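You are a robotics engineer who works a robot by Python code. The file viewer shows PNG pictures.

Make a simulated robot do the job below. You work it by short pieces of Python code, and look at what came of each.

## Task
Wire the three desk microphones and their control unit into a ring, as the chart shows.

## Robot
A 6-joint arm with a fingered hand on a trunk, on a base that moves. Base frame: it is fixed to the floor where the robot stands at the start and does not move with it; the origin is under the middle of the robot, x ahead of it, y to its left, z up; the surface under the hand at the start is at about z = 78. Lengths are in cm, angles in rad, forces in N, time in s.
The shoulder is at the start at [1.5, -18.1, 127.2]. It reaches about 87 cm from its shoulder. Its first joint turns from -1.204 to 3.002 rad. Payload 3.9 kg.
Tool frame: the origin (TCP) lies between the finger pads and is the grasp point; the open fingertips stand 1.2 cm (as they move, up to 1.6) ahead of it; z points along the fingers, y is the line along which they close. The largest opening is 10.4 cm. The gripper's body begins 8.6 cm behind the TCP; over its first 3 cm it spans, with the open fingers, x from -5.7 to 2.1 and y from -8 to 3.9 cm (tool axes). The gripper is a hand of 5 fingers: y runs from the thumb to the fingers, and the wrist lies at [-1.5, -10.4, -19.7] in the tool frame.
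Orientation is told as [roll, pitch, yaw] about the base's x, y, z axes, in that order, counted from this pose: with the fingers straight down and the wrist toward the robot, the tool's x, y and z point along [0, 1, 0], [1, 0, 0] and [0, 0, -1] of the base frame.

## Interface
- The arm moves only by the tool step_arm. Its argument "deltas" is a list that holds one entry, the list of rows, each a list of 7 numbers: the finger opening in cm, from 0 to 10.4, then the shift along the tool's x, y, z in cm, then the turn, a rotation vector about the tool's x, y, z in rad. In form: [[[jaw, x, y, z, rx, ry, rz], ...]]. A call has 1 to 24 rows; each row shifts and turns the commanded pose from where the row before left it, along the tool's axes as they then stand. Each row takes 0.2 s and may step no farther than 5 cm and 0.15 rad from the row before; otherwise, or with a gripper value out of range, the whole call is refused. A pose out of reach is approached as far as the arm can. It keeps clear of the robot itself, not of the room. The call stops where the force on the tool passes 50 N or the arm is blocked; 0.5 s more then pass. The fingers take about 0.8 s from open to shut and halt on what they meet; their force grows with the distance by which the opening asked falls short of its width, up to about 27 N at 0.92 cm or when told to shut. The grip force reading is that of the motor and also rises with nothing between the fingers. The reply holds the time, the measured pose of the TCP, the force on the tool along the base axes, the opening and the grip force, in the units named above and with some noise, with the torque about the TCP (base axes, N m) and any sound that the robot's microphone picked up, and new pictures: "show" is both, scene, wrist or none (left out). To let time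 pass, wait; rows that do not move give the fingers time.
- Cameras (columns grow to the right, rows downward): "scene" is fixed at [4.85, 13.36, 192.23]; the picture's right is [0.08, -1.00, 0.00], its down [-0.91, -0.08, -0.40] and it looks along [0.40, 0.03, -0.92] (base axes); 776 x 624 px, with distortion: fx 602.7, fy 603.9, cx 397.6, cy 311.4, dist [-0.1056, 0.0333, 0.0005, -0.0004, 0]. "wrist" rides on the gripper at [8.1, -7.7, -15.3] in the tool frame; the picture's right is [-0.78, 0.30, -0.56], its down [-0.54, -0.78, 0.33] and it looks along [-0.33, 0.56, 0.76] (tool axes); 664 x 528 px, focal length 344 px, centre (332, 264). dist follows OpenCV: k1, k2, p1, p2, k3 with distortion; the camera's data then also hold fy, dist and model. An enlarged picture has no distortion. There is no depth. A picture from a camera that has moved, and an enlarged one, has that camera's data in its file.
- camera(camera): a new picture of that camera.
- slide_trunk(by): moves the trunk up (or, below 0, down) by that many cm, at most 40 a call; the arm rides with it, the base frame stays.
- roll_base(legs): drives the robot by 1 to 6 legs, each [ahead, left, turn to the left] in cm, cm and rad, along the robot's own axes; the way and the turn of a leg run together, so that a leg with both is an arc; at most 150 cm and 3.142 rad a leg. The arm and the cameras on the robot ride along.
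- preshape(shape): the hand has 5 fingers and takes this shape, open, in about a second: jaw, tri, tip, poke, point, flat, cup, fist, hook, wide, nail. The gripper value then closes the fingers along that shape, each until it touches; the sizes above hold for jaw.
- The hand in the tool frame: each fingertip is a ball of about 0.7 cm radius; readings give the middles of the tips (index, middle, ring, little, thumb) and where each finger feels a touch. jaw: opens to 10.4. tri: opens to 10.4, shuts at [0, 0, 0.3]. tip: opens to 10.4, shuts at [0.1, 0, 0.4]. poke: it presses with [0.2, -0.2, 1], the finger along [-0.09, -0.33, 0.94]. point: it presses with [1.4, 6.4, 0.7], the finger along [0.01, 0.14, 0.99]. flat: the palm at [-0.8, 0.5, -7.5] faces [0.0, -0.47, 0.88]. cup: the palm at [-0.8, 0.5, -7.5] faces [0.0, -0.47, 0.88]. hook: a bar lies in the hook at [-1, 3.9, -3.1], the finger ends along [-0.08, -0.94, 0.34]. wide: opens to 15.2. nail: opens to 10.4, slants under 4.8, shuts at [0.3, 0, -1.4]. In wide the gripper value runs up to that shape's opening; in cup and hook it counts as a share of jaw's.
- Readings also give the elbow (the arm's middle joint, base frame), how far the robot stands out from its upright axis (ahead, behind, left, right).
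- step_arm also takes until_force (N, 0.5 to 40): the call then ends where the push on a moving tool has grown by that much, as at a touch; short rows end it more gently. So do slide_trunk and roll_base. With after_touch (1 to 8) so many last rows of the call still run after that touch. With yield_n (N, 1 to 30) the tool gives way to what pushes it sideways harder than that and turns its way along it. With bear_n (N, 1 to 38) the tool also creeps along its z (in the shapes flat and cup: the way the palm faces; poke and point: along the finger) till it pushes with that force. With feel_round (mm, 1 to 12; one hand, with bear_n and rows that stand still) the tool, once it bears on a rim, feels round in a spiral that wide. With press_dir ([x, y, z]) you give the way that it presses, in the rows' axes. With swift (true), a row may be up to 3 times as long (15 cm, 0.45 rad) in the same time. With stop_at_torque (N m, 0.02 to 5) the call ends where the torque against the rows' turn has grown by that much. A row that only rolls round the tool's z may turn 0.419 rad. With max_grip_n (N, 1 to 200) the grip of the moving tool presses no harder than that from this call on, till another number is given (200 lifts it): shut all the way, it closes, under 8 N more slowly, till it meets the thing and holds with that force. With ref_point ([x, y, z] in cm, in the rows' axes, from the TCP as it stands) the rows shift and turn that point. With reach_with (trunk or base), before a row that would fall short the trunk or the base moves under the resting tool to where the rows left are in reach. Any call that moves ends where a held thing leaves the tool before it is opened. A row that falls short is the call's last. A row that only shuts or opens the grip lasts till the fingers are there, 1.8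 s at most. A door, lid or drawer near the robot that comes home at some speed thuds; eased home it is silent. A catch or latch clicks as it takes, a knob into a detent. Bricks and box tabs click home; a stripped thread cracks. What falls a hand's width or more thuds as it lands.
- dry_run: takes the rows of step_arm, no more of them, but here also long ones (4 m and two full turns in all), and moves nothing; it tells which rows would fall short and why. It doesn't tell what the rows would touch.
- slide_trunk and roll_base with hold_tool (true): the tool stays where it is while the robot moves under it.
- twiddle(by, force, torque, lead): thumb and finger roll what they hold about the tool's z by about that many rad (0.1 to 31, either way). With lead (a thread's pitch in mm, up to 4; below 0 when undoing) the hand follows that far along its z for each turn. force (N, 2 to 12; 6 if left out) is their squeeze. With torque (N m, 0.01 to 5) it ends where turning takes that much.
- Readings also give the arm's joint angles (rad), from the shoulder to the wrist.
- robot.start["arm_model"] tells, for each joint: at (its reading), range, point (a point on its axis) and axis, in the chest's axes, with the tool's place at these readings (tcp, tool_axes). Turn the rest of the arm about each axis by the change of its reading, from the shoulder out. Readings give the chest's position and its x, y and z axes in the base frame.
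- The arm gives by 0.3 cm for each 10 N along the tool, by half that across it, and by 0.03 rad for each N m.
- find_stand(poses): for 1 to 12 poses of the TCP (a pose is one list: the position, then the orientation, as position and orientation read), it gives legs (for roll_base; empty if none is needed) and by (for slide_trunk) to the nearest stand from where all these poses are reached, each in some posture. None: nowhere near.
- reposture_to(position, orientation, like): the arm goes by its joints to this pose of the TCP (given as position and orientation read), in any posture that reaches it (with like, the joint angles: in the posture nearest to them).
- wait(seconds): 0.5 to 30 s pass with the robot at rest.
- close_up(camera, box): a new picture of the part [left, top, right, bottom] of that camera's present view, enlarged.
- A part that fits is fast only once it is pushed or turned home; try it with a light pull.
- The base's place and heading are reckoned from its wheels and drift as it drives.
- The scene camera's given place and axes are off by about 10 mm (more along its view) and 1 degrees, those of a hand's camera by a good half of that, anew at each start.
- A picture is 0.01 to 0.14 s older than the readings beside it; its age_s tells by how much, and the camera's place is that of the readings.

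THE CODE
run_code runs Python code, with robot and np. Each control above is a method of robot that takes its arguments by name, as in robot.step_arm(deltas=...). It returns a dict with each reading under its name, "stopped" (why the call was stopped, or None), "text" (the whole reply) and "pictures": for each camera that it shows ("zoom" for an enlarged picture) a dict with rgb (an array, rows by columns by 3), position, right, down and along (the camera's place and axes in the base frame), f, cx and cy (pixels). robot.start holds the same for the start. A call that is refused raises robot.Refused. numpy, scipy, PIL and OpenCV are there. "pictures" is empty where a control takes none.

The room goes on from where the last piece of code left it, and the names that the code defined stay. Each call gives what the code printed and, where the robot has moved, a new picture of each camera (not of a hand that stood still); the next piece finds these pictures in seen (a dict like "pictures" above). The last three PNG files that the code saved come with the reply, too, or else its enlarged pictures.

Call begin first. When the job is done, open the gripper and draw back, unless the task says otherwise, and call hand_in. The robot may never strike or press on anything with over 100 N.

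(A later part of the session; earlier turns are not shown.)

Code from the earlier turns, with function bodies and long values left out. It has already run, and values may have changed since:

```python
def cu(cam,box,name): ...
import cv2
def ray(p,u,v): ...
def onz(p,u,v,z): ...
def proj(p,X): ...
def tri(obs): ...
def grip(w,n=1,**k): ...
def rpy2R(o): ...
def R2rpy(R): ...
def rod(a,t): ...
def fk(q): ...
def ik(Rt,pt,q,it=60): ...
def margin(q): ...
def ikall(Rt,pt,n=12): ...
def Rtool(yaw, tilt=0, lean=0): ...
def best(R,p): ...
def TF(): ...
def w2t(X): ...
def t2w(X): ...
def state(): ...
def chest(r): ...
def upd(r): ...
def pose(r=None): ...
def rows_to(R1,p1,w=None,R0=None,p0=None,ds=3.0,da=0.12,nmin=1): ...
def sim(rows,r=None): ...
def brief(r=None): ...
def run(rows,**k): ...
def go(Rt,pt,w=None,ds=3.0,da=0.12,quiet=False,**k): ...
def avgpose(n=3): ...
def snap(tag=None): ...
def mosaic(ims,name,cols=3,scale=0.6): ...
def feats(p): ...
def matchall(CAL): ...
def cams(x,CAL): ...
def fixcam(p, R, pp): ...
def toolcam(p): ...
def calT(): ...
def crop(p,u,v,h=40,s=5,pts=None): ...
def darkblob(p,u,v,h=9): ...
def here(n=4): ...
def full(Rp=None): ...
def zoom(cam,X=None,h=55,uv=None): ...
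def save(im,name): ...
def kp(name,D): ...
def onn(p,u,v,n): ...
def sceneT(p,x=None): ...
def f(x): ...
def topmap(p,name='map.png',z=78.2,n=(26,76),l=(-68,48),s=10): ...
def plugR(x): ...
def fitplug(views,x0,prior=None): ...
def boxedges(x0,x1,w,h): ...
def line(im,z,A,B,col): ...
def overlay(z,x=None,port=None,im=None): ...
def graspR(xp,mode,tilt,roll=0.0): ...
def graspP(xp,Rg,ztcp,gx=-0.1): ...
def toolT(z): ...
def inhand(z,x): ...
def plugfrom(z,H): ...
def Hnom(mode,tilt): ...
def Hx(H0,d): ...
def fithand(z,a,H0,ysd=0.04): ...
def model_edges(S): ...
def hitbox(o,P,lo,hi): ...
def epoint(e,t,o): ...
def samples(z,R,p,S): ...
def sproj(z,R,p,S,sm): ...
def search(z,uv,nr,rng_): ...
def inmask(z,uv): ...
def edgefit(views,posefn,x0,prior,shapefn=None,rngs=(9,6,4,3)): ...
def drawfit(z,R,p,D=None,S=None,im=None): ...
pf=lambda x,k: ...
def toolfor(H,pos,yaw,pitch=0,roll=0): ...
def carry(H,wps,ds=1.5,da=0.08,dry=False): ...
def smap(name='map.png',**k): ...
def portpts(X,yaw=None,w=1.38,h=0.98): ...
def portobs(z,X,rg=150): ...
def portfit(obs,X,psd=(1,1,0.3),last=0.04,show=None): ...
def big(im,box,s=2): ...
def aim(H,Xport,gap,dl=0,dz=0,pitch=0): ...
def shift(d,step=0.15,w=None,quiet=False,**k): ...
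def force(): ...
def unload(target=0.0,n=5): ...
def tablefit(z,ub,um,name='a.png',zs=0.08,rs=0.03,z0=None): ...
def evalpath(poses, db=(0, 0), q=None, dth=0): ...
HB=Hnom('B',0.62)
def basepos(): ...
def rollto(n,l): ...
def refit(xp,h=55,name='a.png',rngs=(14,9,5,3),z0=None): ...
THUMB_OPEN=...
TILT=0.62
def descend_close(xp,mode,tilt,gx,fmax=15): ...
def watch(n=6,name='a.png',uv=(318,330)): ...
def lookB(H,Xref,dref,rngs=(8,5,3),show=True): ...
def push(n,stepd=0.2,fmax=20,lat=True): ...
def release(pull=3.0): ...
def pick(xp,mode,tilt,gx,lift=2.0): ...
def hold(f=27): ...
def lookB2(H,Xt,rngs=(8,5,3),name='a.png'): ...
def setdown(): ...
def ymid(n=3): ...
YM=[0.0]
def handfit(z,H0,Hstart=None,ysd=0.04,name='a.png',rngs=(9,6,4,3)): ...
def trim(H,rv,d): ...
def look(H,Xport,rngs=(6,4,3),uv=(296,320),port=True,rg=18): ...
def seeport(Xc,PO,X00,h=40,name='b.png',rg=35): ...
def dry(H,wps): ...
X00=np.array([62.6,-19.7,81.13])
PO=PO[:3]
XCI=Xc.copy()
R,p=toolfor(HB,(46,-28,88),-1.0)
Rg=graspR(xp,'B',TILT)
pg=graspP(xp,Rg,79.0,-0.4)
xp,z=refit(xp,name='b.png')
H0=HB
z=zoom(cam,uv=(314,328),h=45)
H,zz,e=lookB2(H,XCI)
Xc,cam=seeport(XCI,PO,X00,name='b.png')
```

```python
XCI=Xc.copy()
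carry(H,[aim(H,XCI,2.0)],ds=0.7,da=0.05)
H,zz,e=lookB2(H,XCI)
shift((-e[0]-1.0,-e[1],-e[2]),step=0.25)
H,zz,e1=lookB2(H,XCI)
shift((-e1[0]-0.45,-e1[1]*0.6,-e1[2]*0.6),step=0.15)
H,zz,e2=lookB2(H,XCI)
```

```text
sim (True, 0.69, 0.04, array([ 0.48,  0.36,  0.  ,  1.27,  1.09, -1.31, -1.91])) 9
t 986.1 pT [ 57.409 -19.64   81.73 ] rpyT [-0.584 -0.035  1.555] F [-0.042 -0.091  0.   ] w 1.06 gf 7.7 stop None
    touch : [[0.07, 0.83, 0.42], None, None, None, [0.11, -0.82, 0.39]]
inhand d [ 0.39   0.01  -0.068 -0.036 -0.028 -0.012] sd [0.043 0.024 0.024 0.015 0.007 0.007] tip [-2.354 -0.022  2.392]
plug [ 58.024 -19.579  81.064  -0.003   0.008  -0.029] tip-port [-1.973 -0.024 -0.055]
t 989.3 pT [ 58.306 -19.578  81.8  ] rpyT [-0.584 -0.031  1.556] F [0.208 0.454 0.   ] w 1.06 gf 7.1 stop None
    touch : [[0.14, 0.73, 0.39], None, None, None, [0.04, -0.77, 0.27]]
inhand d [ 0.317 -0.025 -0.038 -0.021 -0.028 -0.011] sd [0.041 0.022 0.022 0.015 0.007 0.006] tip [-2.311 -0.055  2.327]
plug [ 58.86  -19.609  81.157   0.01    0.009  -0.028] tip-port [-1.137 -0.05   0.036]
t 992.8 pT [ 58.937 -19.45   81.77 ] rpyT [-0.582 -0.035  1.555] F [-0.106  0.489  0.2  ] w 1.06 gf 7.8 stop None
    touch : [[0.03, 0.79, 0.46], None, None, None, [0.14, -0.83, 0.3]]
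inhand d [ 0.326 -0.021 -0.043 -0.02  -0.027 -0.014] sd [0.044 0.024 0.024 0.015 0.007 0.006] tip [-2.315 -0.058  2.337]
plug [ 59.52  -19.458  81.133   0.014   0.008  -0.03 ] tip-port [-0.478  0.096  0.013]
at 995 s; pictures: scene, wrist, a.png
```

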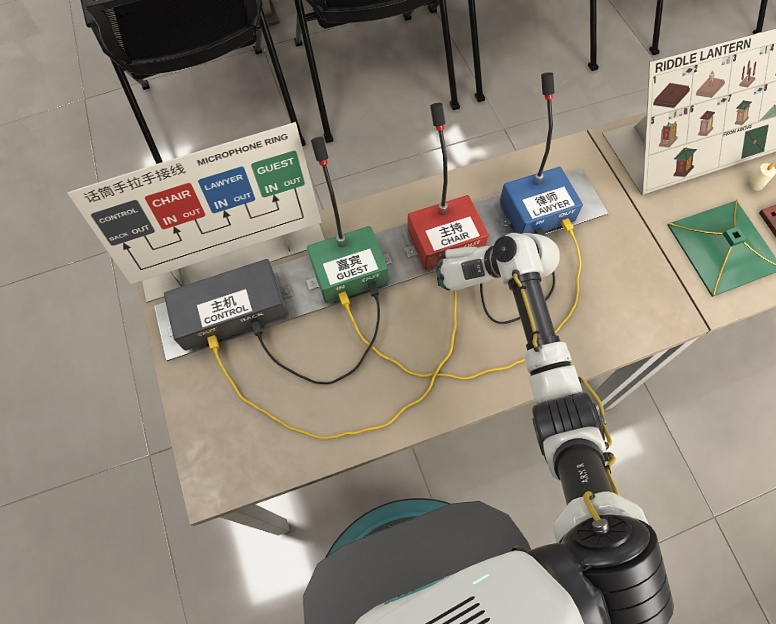

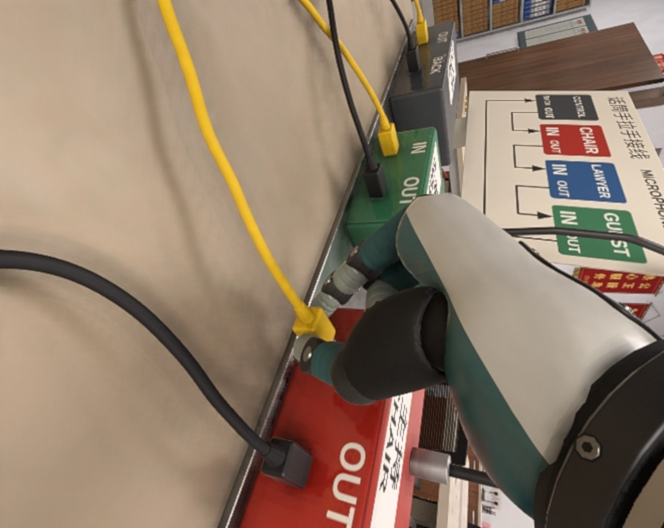

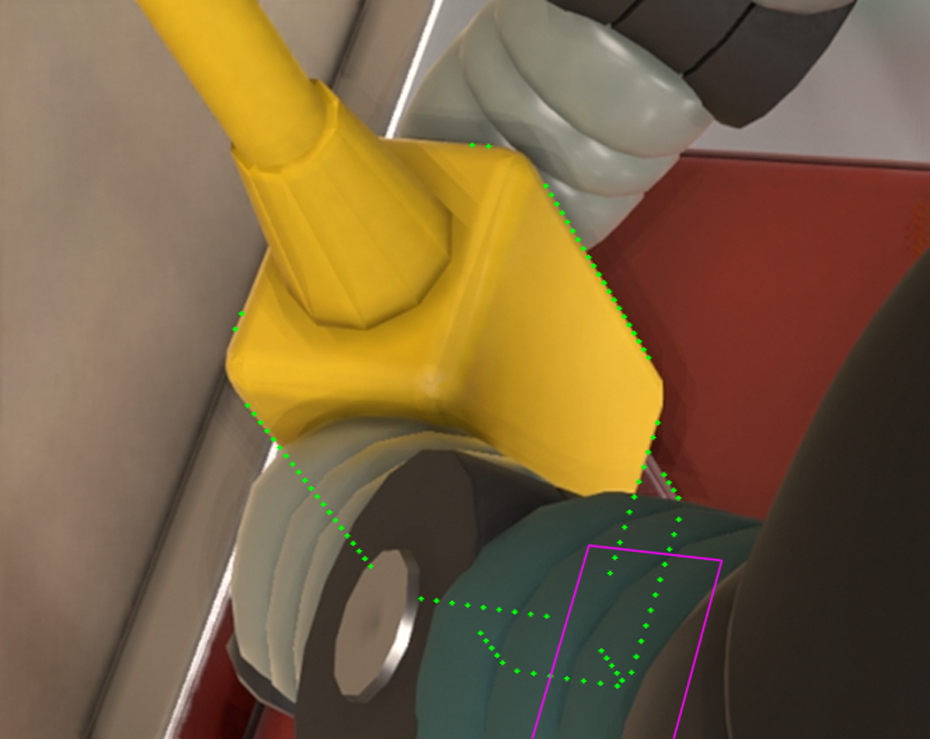

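```python
r=shift((0.9,-0.05,0),step=0.1,until_force=4)
print(r.get('heard'),force())
H,zz,e=lookB2(H,XCI)
```

```text
t 997.4 pT [ 59.73  -19.472  81.92 ] rpyT [-0.583 -0.036  1.556] F [-1.795  0.163  0.   ] w 1.04 gf 16.1 stop None
    touch : [[0.12, 0.72, 0.4], None, None, None, [0.19, -0.78, 0.25]]
None [-1.745 -0.663  0.33 ]
inhand d [ 0.285 -0.003 -0.031  0.019 -0.012 -0.049] sd [0.039 0.021 0.022 0.016 0.007 0.007] tip [-2.264 -0.133  2.334]
plug [ 60.279 -19.464  81.284   0.054   0.027  -0.063] tip-port [0.277 0.001 0.115]
at 1000 s; pictures: scene, wrist, a.png
```

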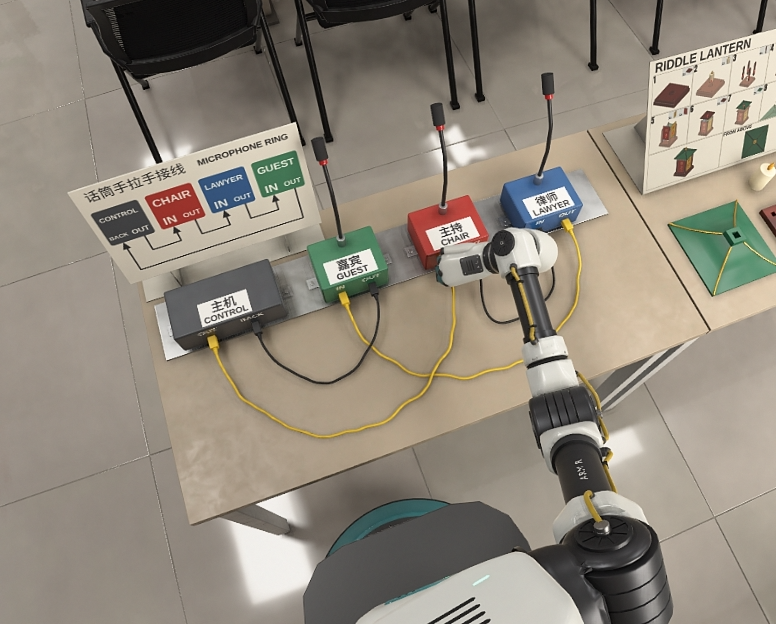

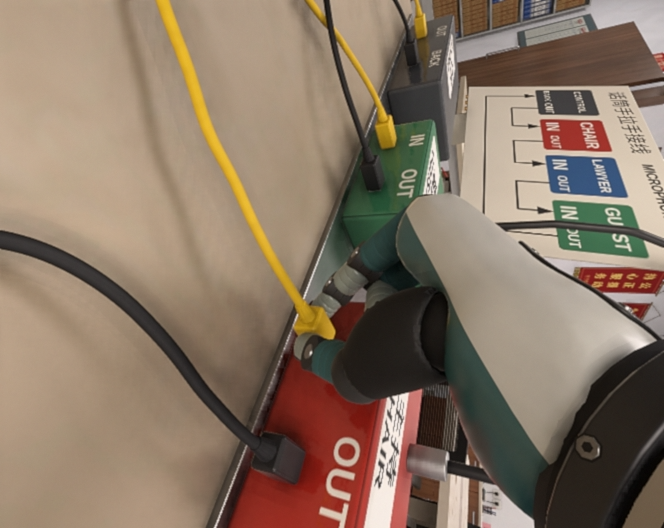

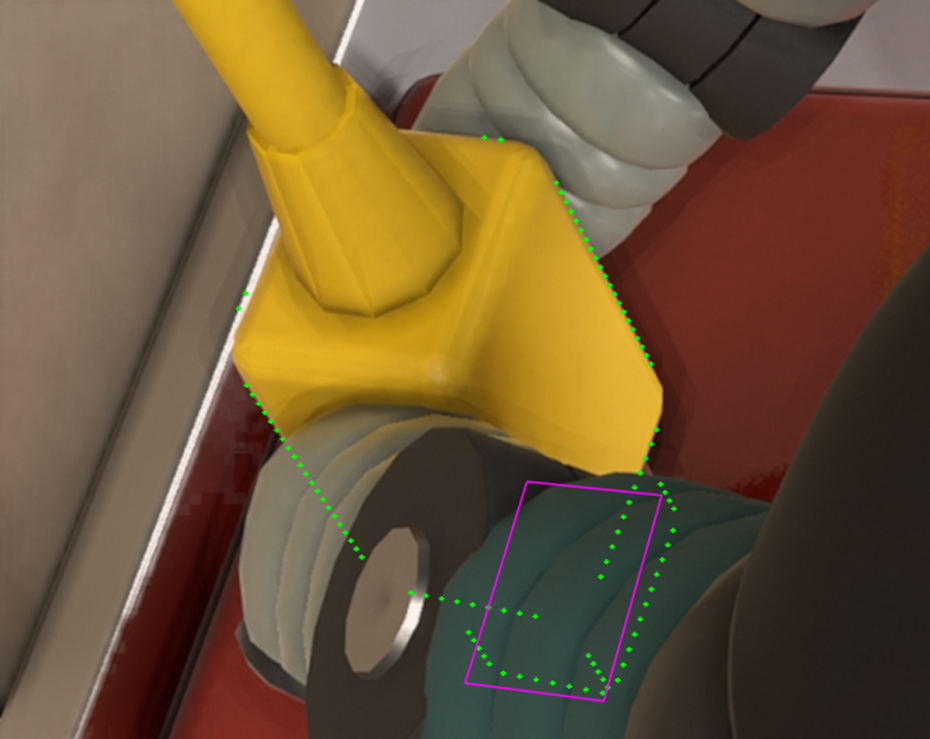

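```python
shift((0,-0.12,-0.08),quiet=True)
hold(25)
res=push(4,fmax=12);print(res)
H,zz,e=lookB2(H,XCI)
```

```text
t 1001.1 pT [ 59.69  -19.487  81.77 ] rpyT [-0.583 -0.033  1.556] F [-3.402  0.427 -0.05 ] w 0.86 gf 24.7 stop None
    touch : [[0.15, 0.81, 0.41], None, None, None, [0.13, -0.85, 0.26]]
[0.11, 1.22, 0.44] [0.1, -1.13, 0.36]
  p [ 59.99 -19.58  81.79] F [-3.1  0.7 -0.1] gf 24.6 w 0.81 [0.11, 1.22, 0.44] [0.1, -1.13, 0.36] [0, 4] None 
  p [ 60.13 -19.51  81.82] F [-4.8  0.8  0.3] gf 24.6 w 0.81 [0.11, 1.22, 0.44] [0.1, -1.13, 0.36] [0, 4] None 
  p [ 60.32 -19.43  81.76] F [-7.6  0.9  0.3] gf 24.6 w 0.83 [0.11, 1.22, 0.44] [0.12, -1.21, 0.15] [0, 4] None 
  p [ 60.28 -19.55  81.73] F [-9.6  0.7  0.6] gf 24.9 w 0.82 [0.11, 1.22, 0.44] [0.12, -1.21, 0.15] [0, 4] None 
None
inhand d [ 0.243  0.004 -0.001 -0.032 -0.05  -0.032] sd [0.042 0.023 0.023 0.016 0.008 0.007] tip [-2.304 -0.081  2.203]
plug [ 60.769 -19.531  81.125   0.     -0.012  -0.046] tip-port [ 0.77  -0.021  0.058]
at 1010 s; pictures: scene, wrist, a.png
```

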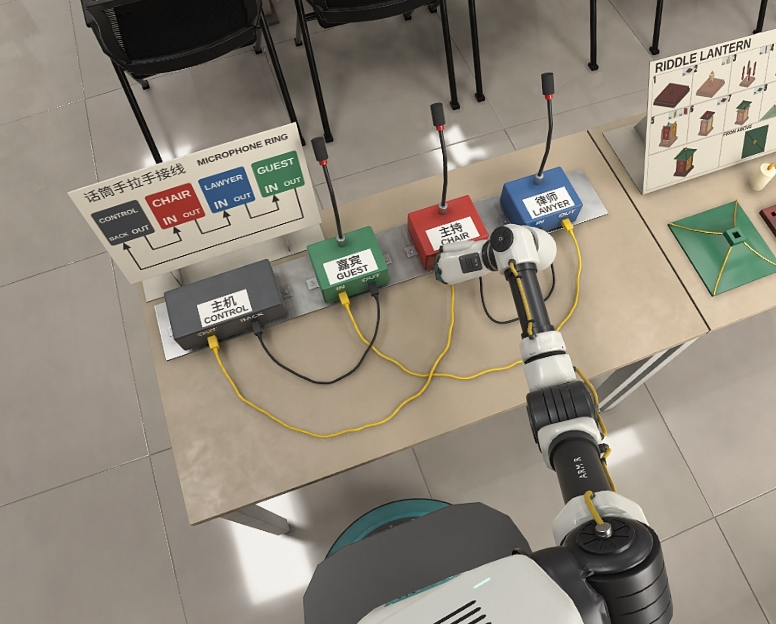

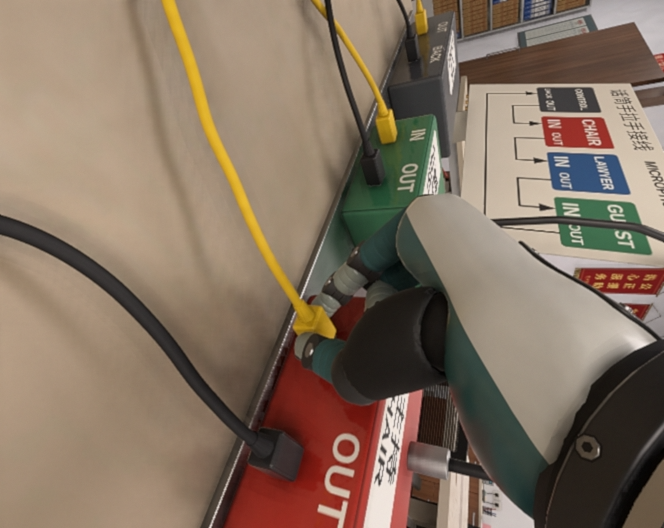

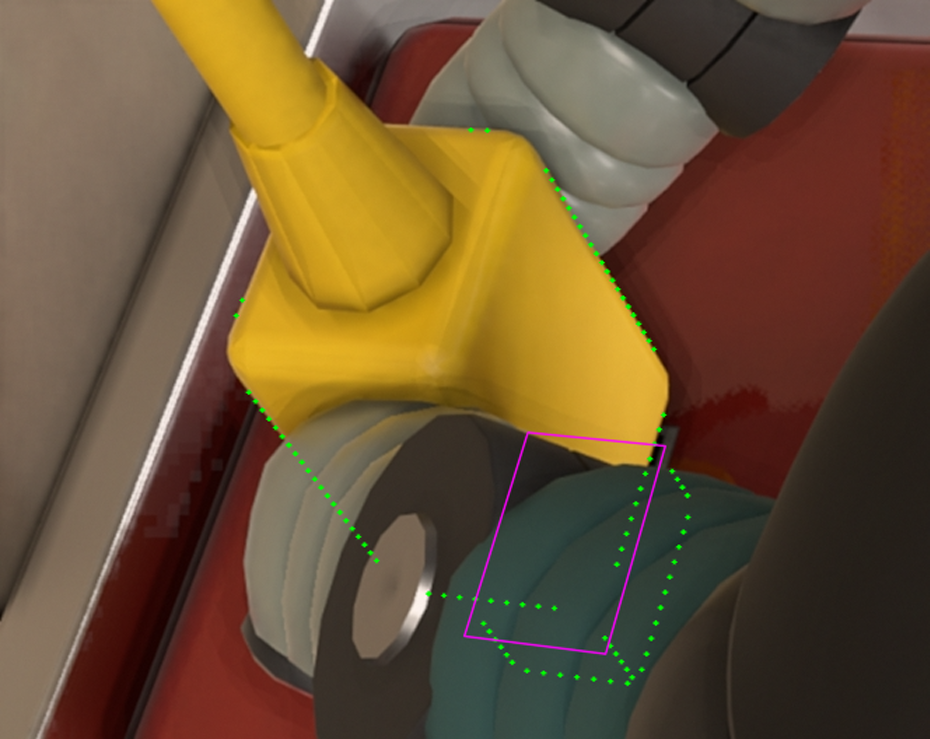

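```python
res=push(8,fmax=17);print(res)
H,zz,e=lookB2(H,XCI)
```

```text
p [ 60.48 -19.55  81.61] F [-11.9   0.9   1.2] gf 25.3 w 0.85 [0.11, 1.22, 0.44] [0.12, -1.21, 0.15] [0, 4] None 
  p [ 60.73 -19.72  81.59] F [-9.7  0.6  0.5] gf 25.2 w 0.85 [0.11, 1.12, 0.44] [-0.03, -1.13, 0.23] [0, 4] snap 
snap
inhand d [ 0.264 -0.     0.011 -0.038 -0.046 -0.008] sd [0.043 0.023 0.024 0.015 0.007 0.006] tip [-2.323 -0.023  2.217]
plug [ 61.237 -19.706  80.996  -0.003  -0.008  -0.021] tip-port [ 1.241 -0.128 -0.081]
at 1015 s; pictures: scene, wrist, a.png
```

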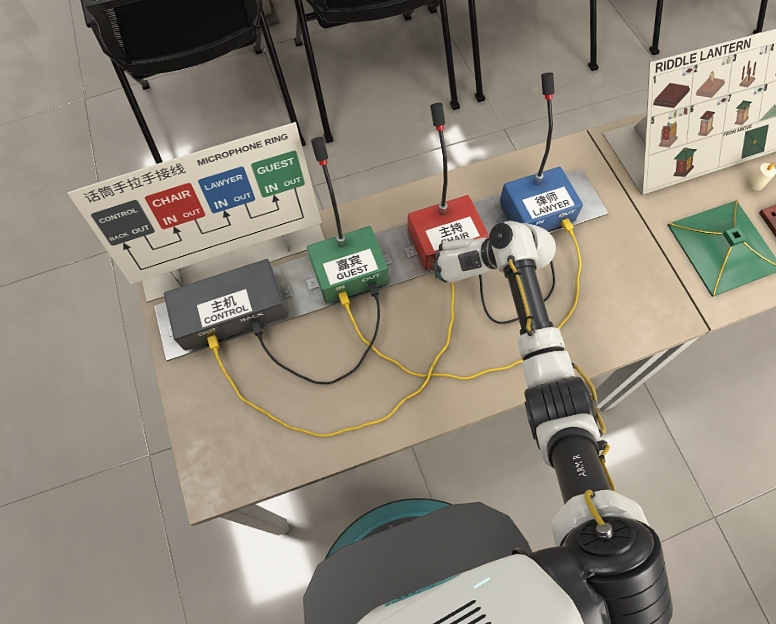

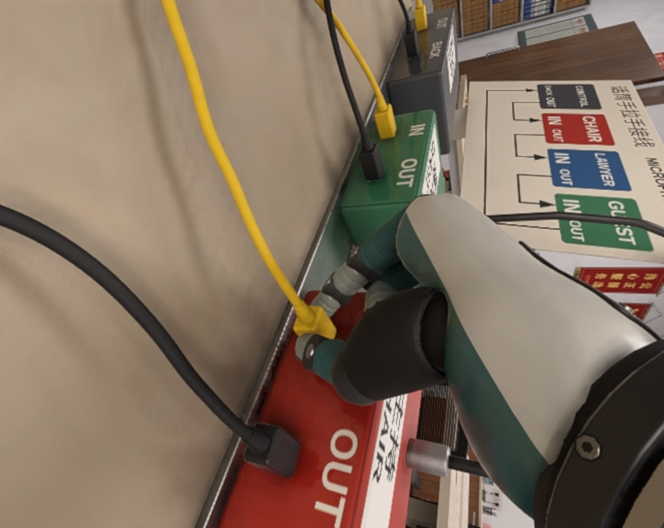

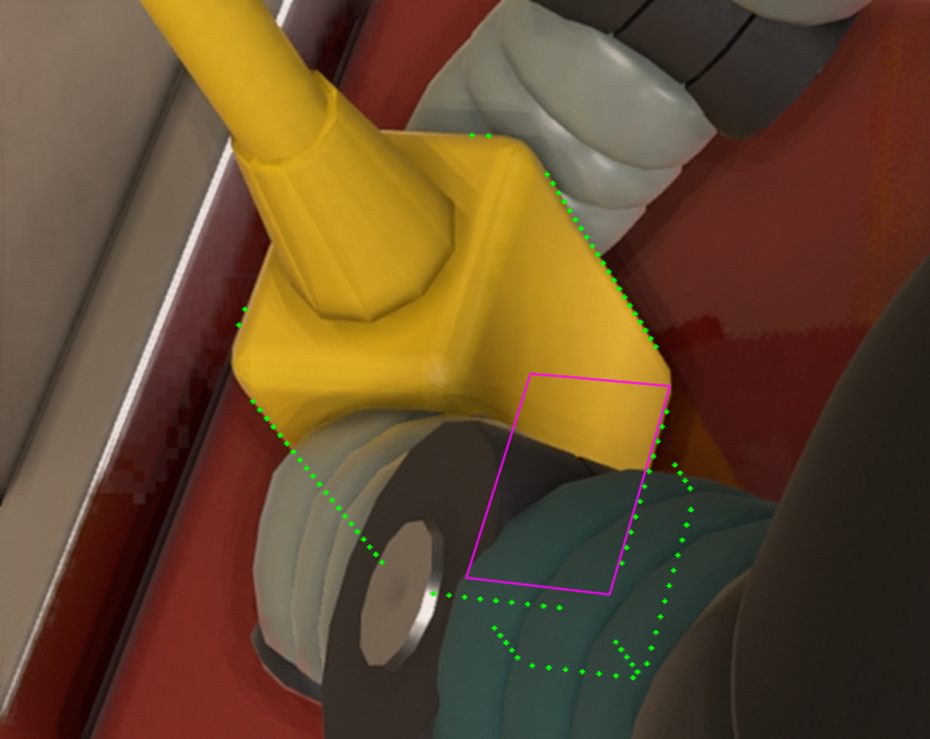

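```python
release()
shift((-2,0,4),step=1.5)
cam=full();save(big(zoom(cam,XCI-[1,0,0],50)['rgb'],(0,0,664,528),1.2),'a.png')
```

```text
F [-9.4  0.5  1.1]
  F [-4.2  0.4 -1.6]
  F [ 0.3  0.2 -0.6]
  F [ 2.2  0.5 -1.4]
pull test: moved [-0.08  0.02  0.08]
  F [ 2.5  0.7 -1.5]
  F [0.4 0.5 0.6]
t 1024.7 pT [ 60.694 -19.673  81.67 ] rpyT [-0.587 -0.033  1.555] F [ 0.154 -0.192  0.12 ] w 2.74 gf 0.0 stop None
t 1027.6 pT [ 55.444 -19.63   88.59 ] rpyT [-0.587 -0.033  1.555] F [ 0.008 -0.223  0.7  ] w 2.79 gf 0.0 stop None
t 1028.7 pT [ 53.361 -19.566  92.64 ] rpyT [-0.587 -0.033  1.555] F [0.572 0.288 0.   ] w 2.79 gf 0.0 stop None
at 1031 s; pictures: scene, wrist, a.png
```

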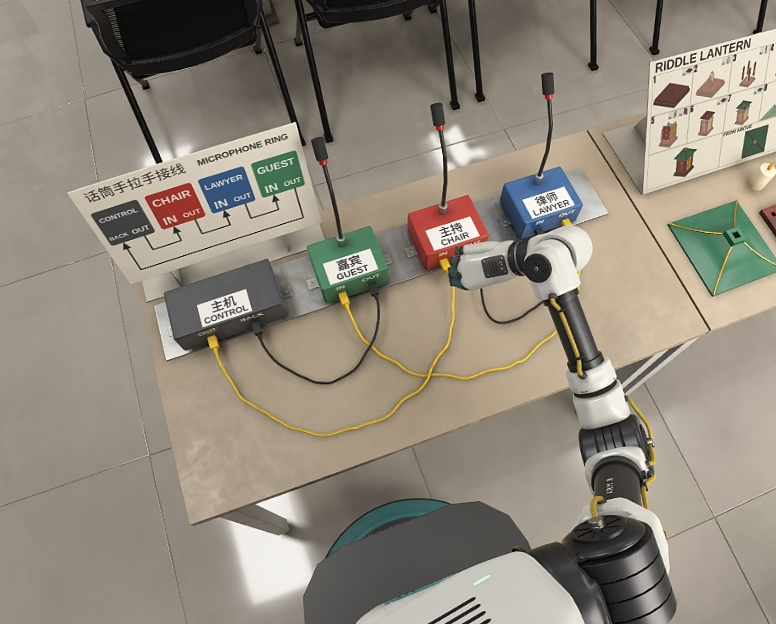

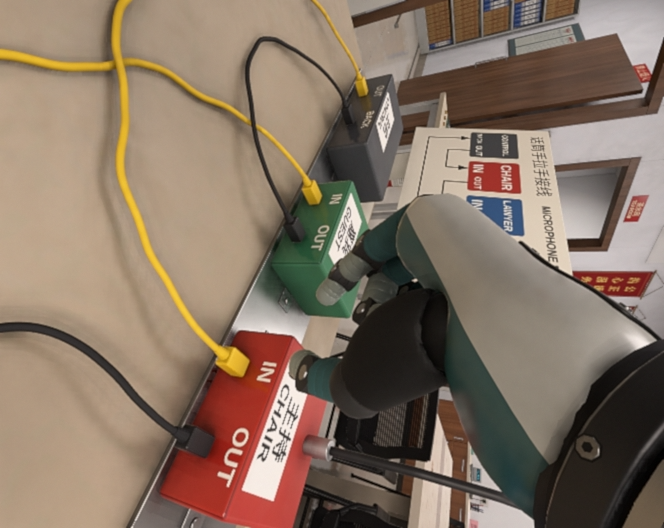

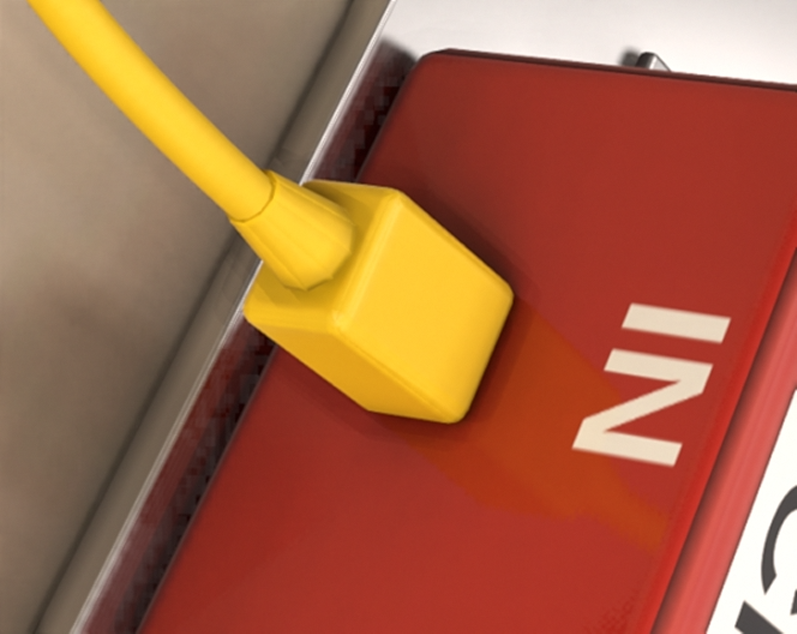

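```python
go(Rtool(0.4,-0.2),(48,-32,100))
go(Rtool(-0.8,0.1),(50,-30,99))
go(Rtool(-1.55,0.3),(53,-28,96))
cam=full()
ims=[]
for X in [(61.4,-19.6,81.1),(61.4,-25.9,81.1),(61.2,-40.9,81.1),(61.2,-47.3,81.1)]:
    try:
        ims.append(cv2.resize(zoom(cam,np.array(X),40)['rgb'],(498,396)))
    except Exception as ex:
        print(ex);ims.append(np.zeros((396,498,3),np.uint8))
save(np.vstack([np.hstack(ims[:2]),np.hstack(ims[2:])]),'a.png')
```

```text
t 1034.1 pT [ 48.06  -32.086  99.88 ] rpyT [-0.202  0.     0.402] F [-0.42   0.523 -0.3  ] w 2.79 gf 0.0 stop None
t 1036.8 pT [ 49.919 -29.902  98.96 ] rpyT [ 0.101 -0.003 -0.799] F [-0.14   0.174  0.2  ] w 2.79 gf 0.1 stop None
t 1039.2 pT [ 53.201 -28.096  96.21 ] rpyT [ 0.295  0.008 -1.548] F [ 0.454 -0.208 -0.1  ] w 2.79 gf 0.1 stop None
at 1041 s; pictures: scene, wrist, a.png
```

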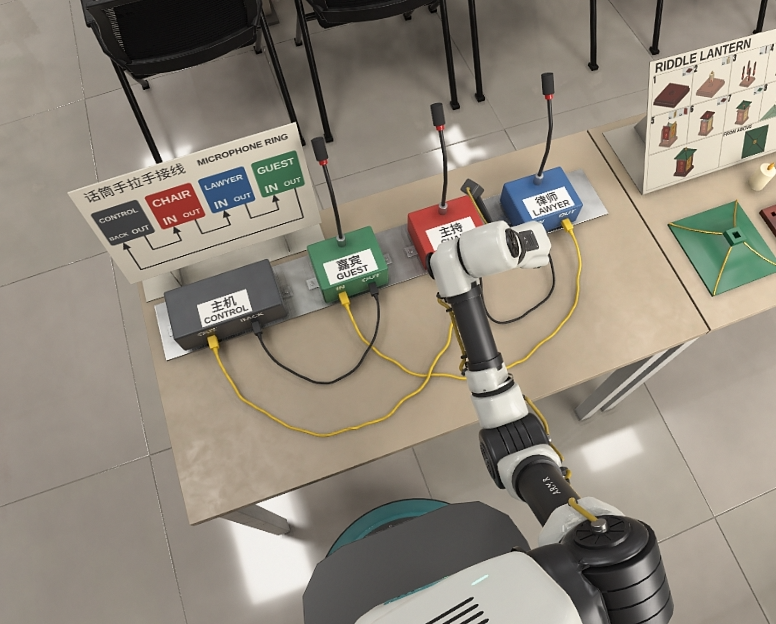

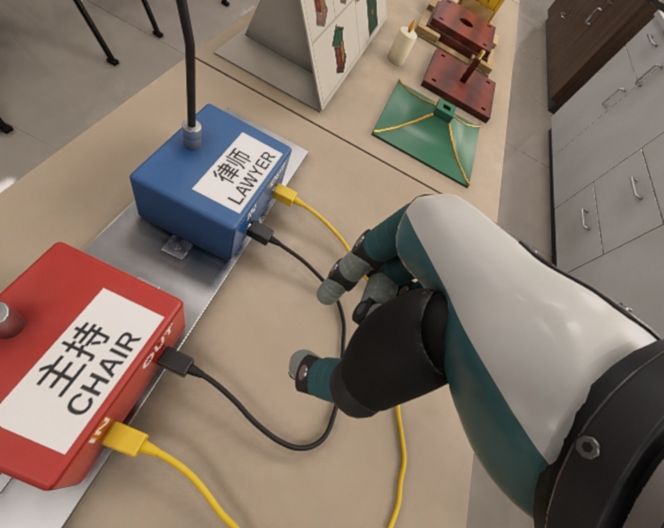

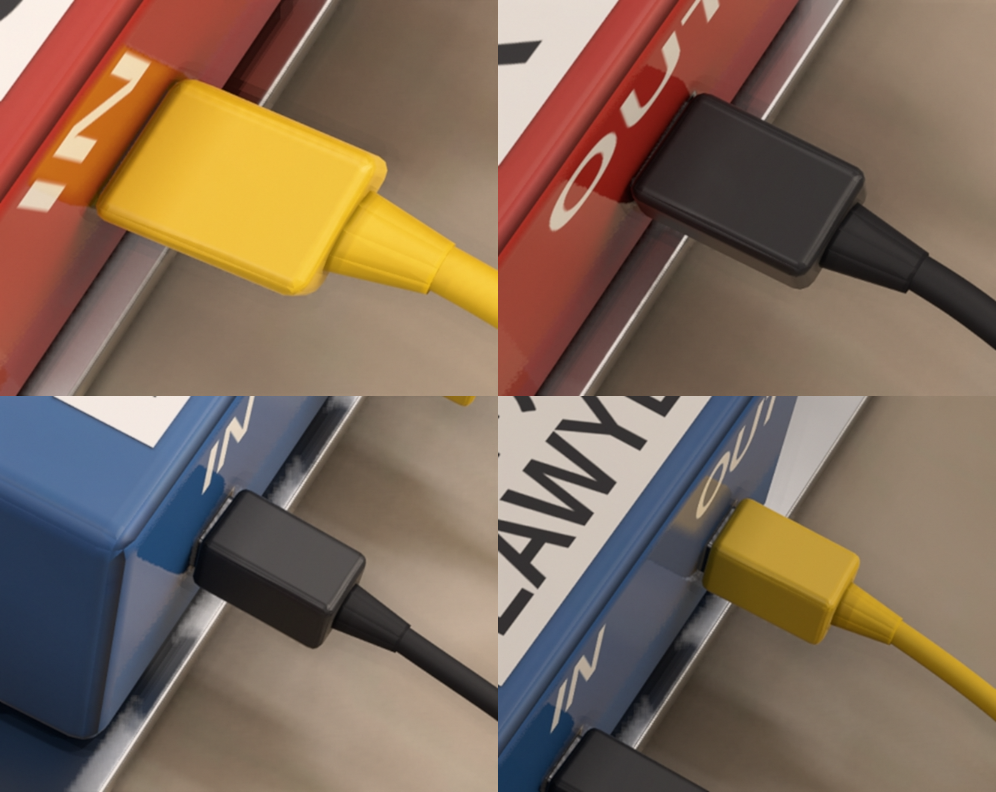

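```python
go(Rtool(-1.55,0.3),(55.5,-45,90))
cam=full()
ims=[]
for X in [(61.9,-40.9,81.1),(61.9,-47.3,81.1)]:
    zq=zoom(cam,np.array(X),40);ims.append(zq['rgb']);print(zq['position'],zq['f'])
save(np.hstack(ims),'a.png');ZL=ims
go(Rtool(-1.55,0.3),(55.8,-24,90))
cam=full()
ims=[]
for X in [(62.0,-19.6,81.1),(62.0,-25.9,81.1)]:
    zq=zoom(cam,np.array(X),40);ims.append(zq['rgb']);print(zq['position'],zq['f'])
save(np.hstack(ims),'b.png')
```

```text
t 1043.1 pT [ 55.363 -45.018  89.94 ] rpyT [ 0.302 -0.002 -1.556] F [-0.466 -0.776  0.7  ] w 2.79 gf 0.0 stop None
[ 57.825 -37.107 107.191] 2839.2
[ 57.825 -37.107 107.191] 2839.2
t 1047.2 pT [ 55.887 -23.893  89.92 ] rpyT [ 0.302 -0.005 -1.548] F [0.489 0.106 0.2  ] w 2.79 gf 0.1 stop None
[ 58.634 -16.1   107.211] 2839.2
[ 58.634 -16.1   107.211] 2856.4
at 1049 s; pictures: scene, wrist, a.png, b.png
```

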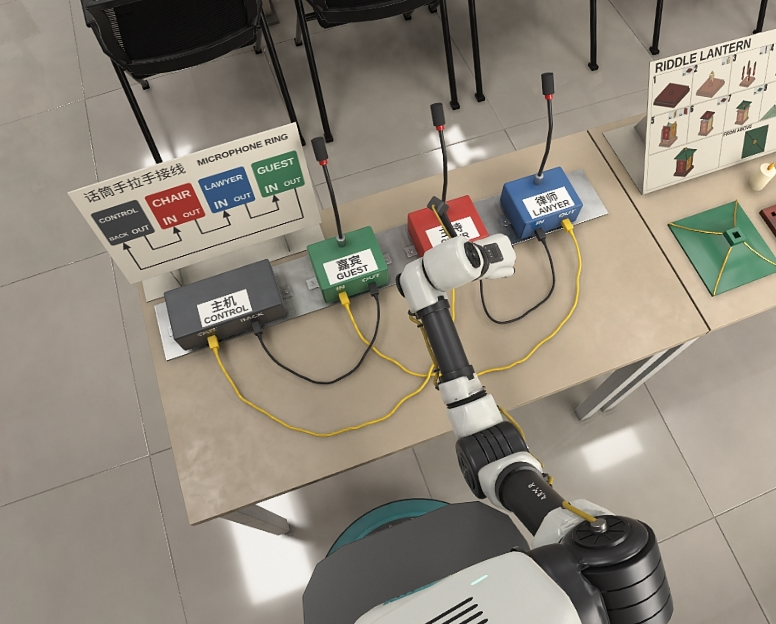

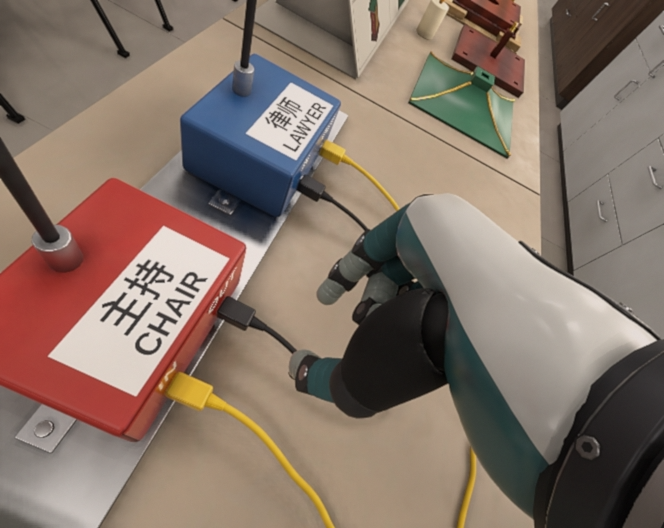

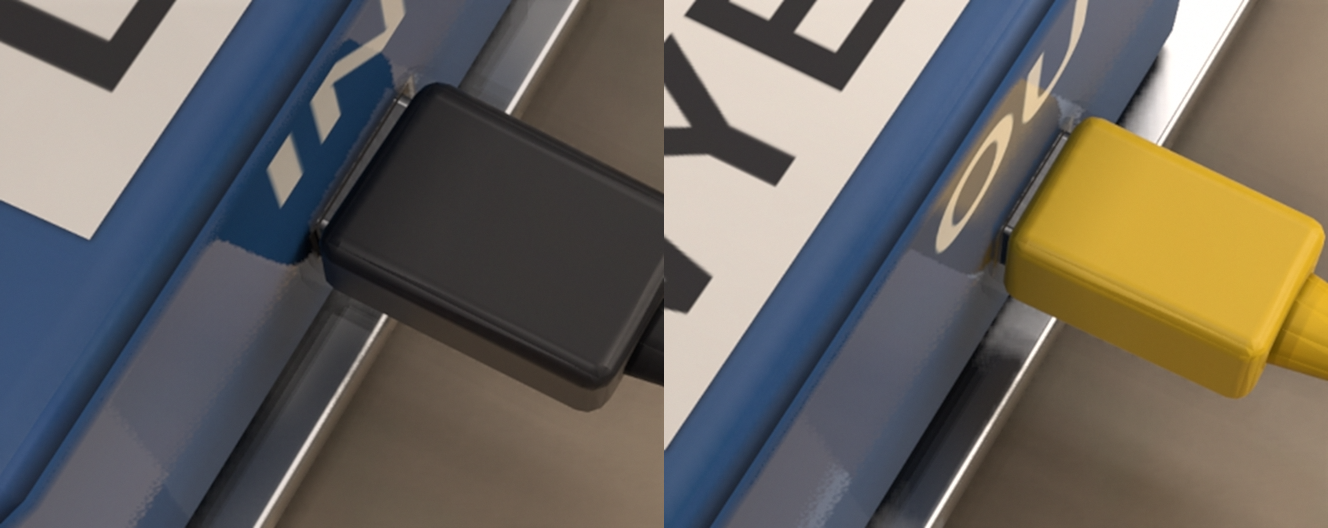

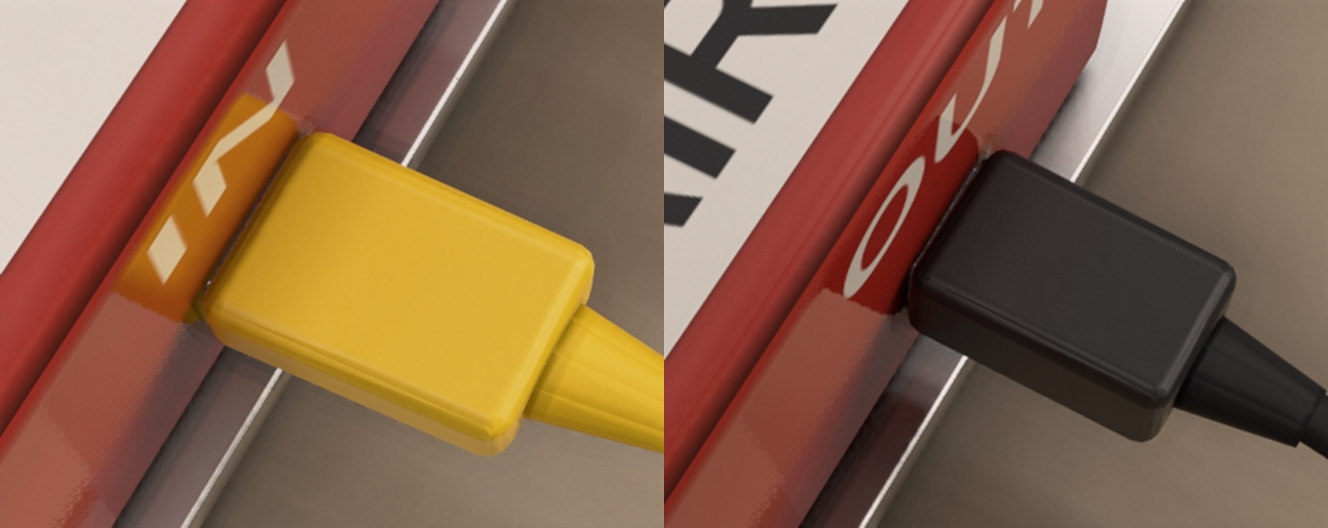

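```python
def seatfit(x0,name='a.png',h=45,rngs=(14,9,5,3)):
    cam=full();z=zoom(cam,x0[:3],h);z['excl']=[(THUMB_OPEN*z['f']+[z['cx'],z['cy']]).tolist()]
    x,sd,D=edgefit([z],lambda x,k:(plugR(x),x[:3]),x0,lambda x:np.r_[(x[2]-81.1)/0.05,x[3:5]/0.015,(x[5]+0.013)/0.015],rngs=rngs)
    print('plug',x,'sd',sd);save(drawfit(z,plugR(x),x[:3]),name);return x,z
go(Rtool(-1.55,0.3),(55.5,-45,90))
cam=full()
zq=zoom(cam,np.array((61.0,-40.9,81.1)),45);save(zq['rgb'],'a.png');zq1=zq
zq=zoom(cam,np.array((61.0,-47.3,81.1)),45);save(zq['rgb'],'b.png');zq2=zq
```

```text
t 1051.1 pT [ 55.509 -44.941  89.98 ] rpyT [ 0.292  0.002 -1.549] F [-0.405  0.076 -0.6  ] w 2.79 gf 0.0 stop None
at 1053 s; pictures: scene, wrist, a.png, b.png
```

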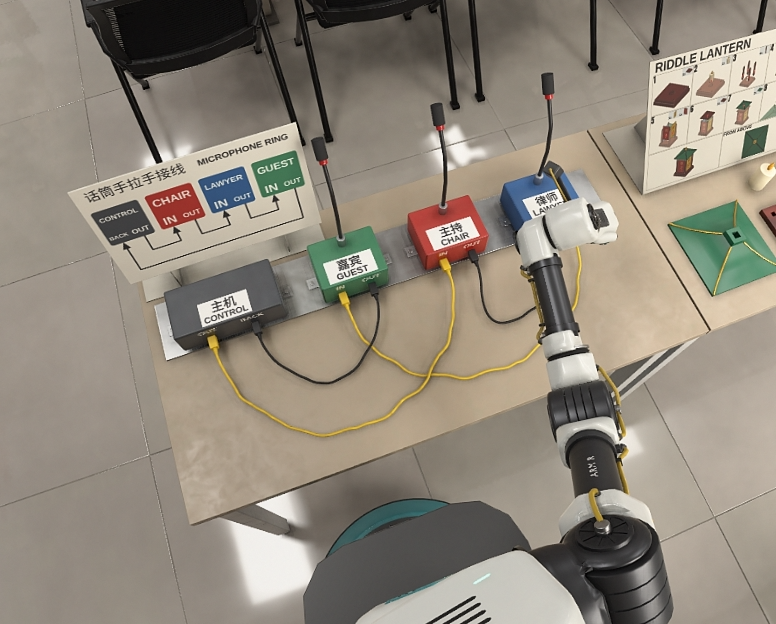

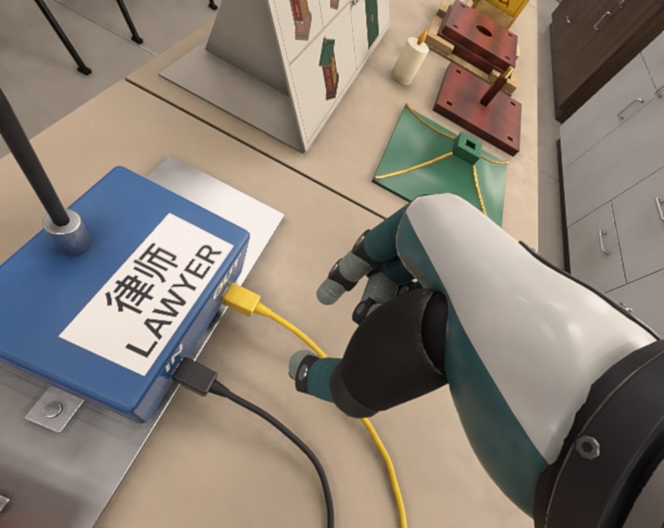

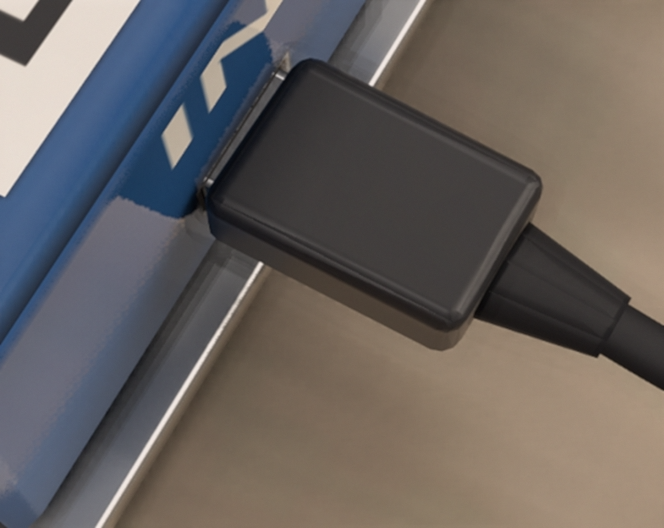

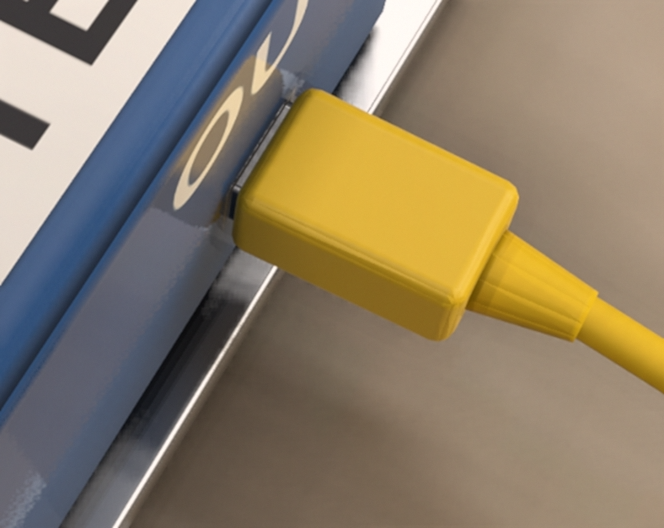

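```python
a=onz(zq1,378,191,81.8);b=onz(zq2,381,194,81.8);print(a,b)
xLI=np.array([a[0],a[1],81.1,0,0,-0.013]);xLO=np.array([b[0],b[1],81.1,0,0,-0.013])
Rg=graspR(xLI,'A',0.5);pg=graspP(xLI,Rg,81.75,-0.35);print(pg)
go(Rg,pg+[-1.5,0,4.5],w=2.9)
xLI,z=seatfit(xLI,rngs=(20,12,6,3))
```

```text
[ 60.917 -41.484  81.8  ] [ 60.813 -47.958  81.8  ]
[ 60.382 -41.477  81.75 ]
t 1054.2 pT [ 58.963 -41.366  86.21 ] rpyT [ 0.504  0.001 -1.585] F [-0.265 -0.098 -0.8  ] w 2.79 gf 0.1 stop None
plug [ 60.876 -41.485  81.066  -0.011  -0.018  -0.048] sd [0.008 0.015 0.041 0.009 0.01  0.005]
at 1056 s; pictures: scene, wrist, a.png
```

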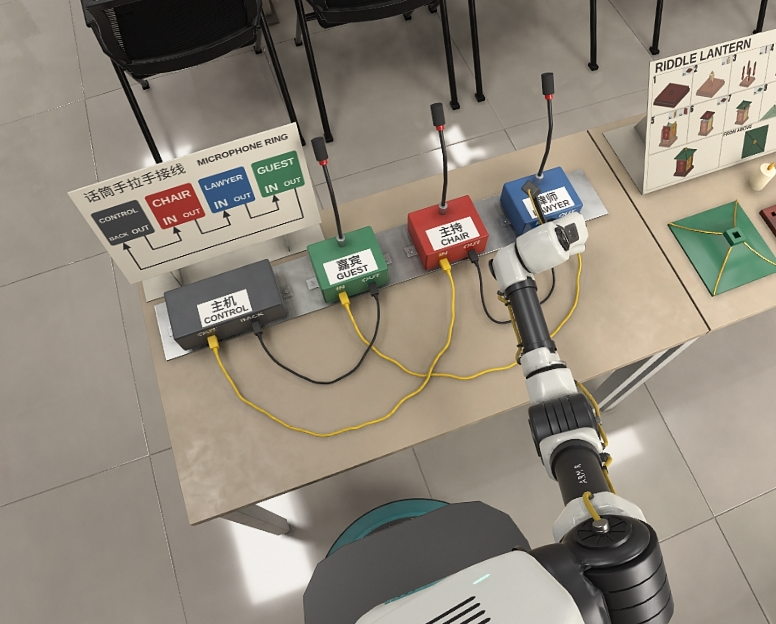

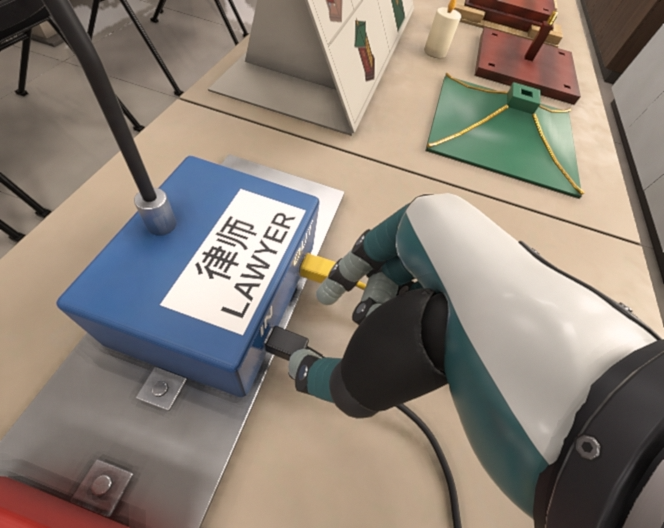

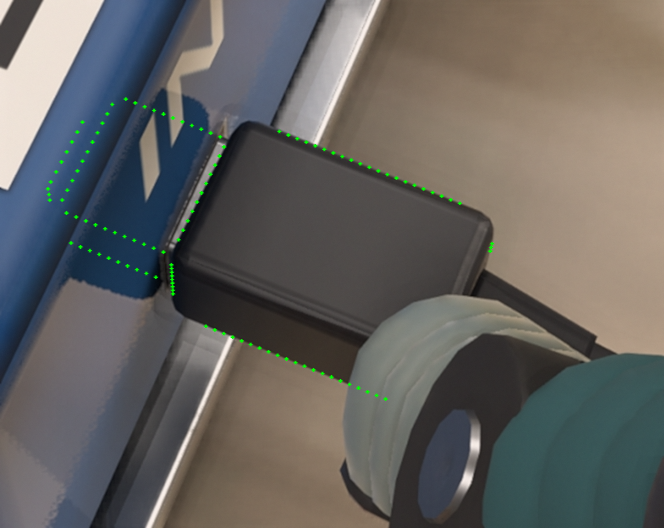

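```python
xq=xLI.copy();xq[3:]=[0,0,-0.025]
Rg=graspR(xq,'A',0.5);pg=graspP(xq,Rg,81.7,-0.35)
go(Rg,pg+[-0.4,0,1.8],ds=0.7,until_force=4)
r=go(Rg,pg,ds=0.3,until_force=3)
if not r['stopped']:
    run([[0,0,0,0,0,0,0]]*2,max_grip_n=8);brief()
    print(force())
cam=full();z0=zoom(cam,uv=(296,320),h=45);save(z0['rgb'],'a.png')
```

```text
t 1057.8 pT [ 59.93  -41.512  83.5  ] rpyT [ 0.502  0.004 -1.592] F [-0.189  0.307 -0.2  ] w 2.79 gf 0.0 stop None
t 1059.7 pT [ 60.371 -41.582  81.72 ] rpyT [ 0.497 -0.004 -1.594] F [-0.356 -0.057  0.3  ] w 2.79 gf 0.1 stop None
t 1061.8 pT [ 60.348 -41.561  81.76 ] rpyT [ 0.497 -0.005 -1.594] F [-0.076 -0.812  0.11 ] w 1.12 gf 7.7 stop None
    touch : [[0.07, 0.65, 0.36], None, None, None, [0.08, -0.9, 0.16]]
[-0.797 -1.45   0.12 ]
at 1065 s; pictures: scene, wrist, a.png
```

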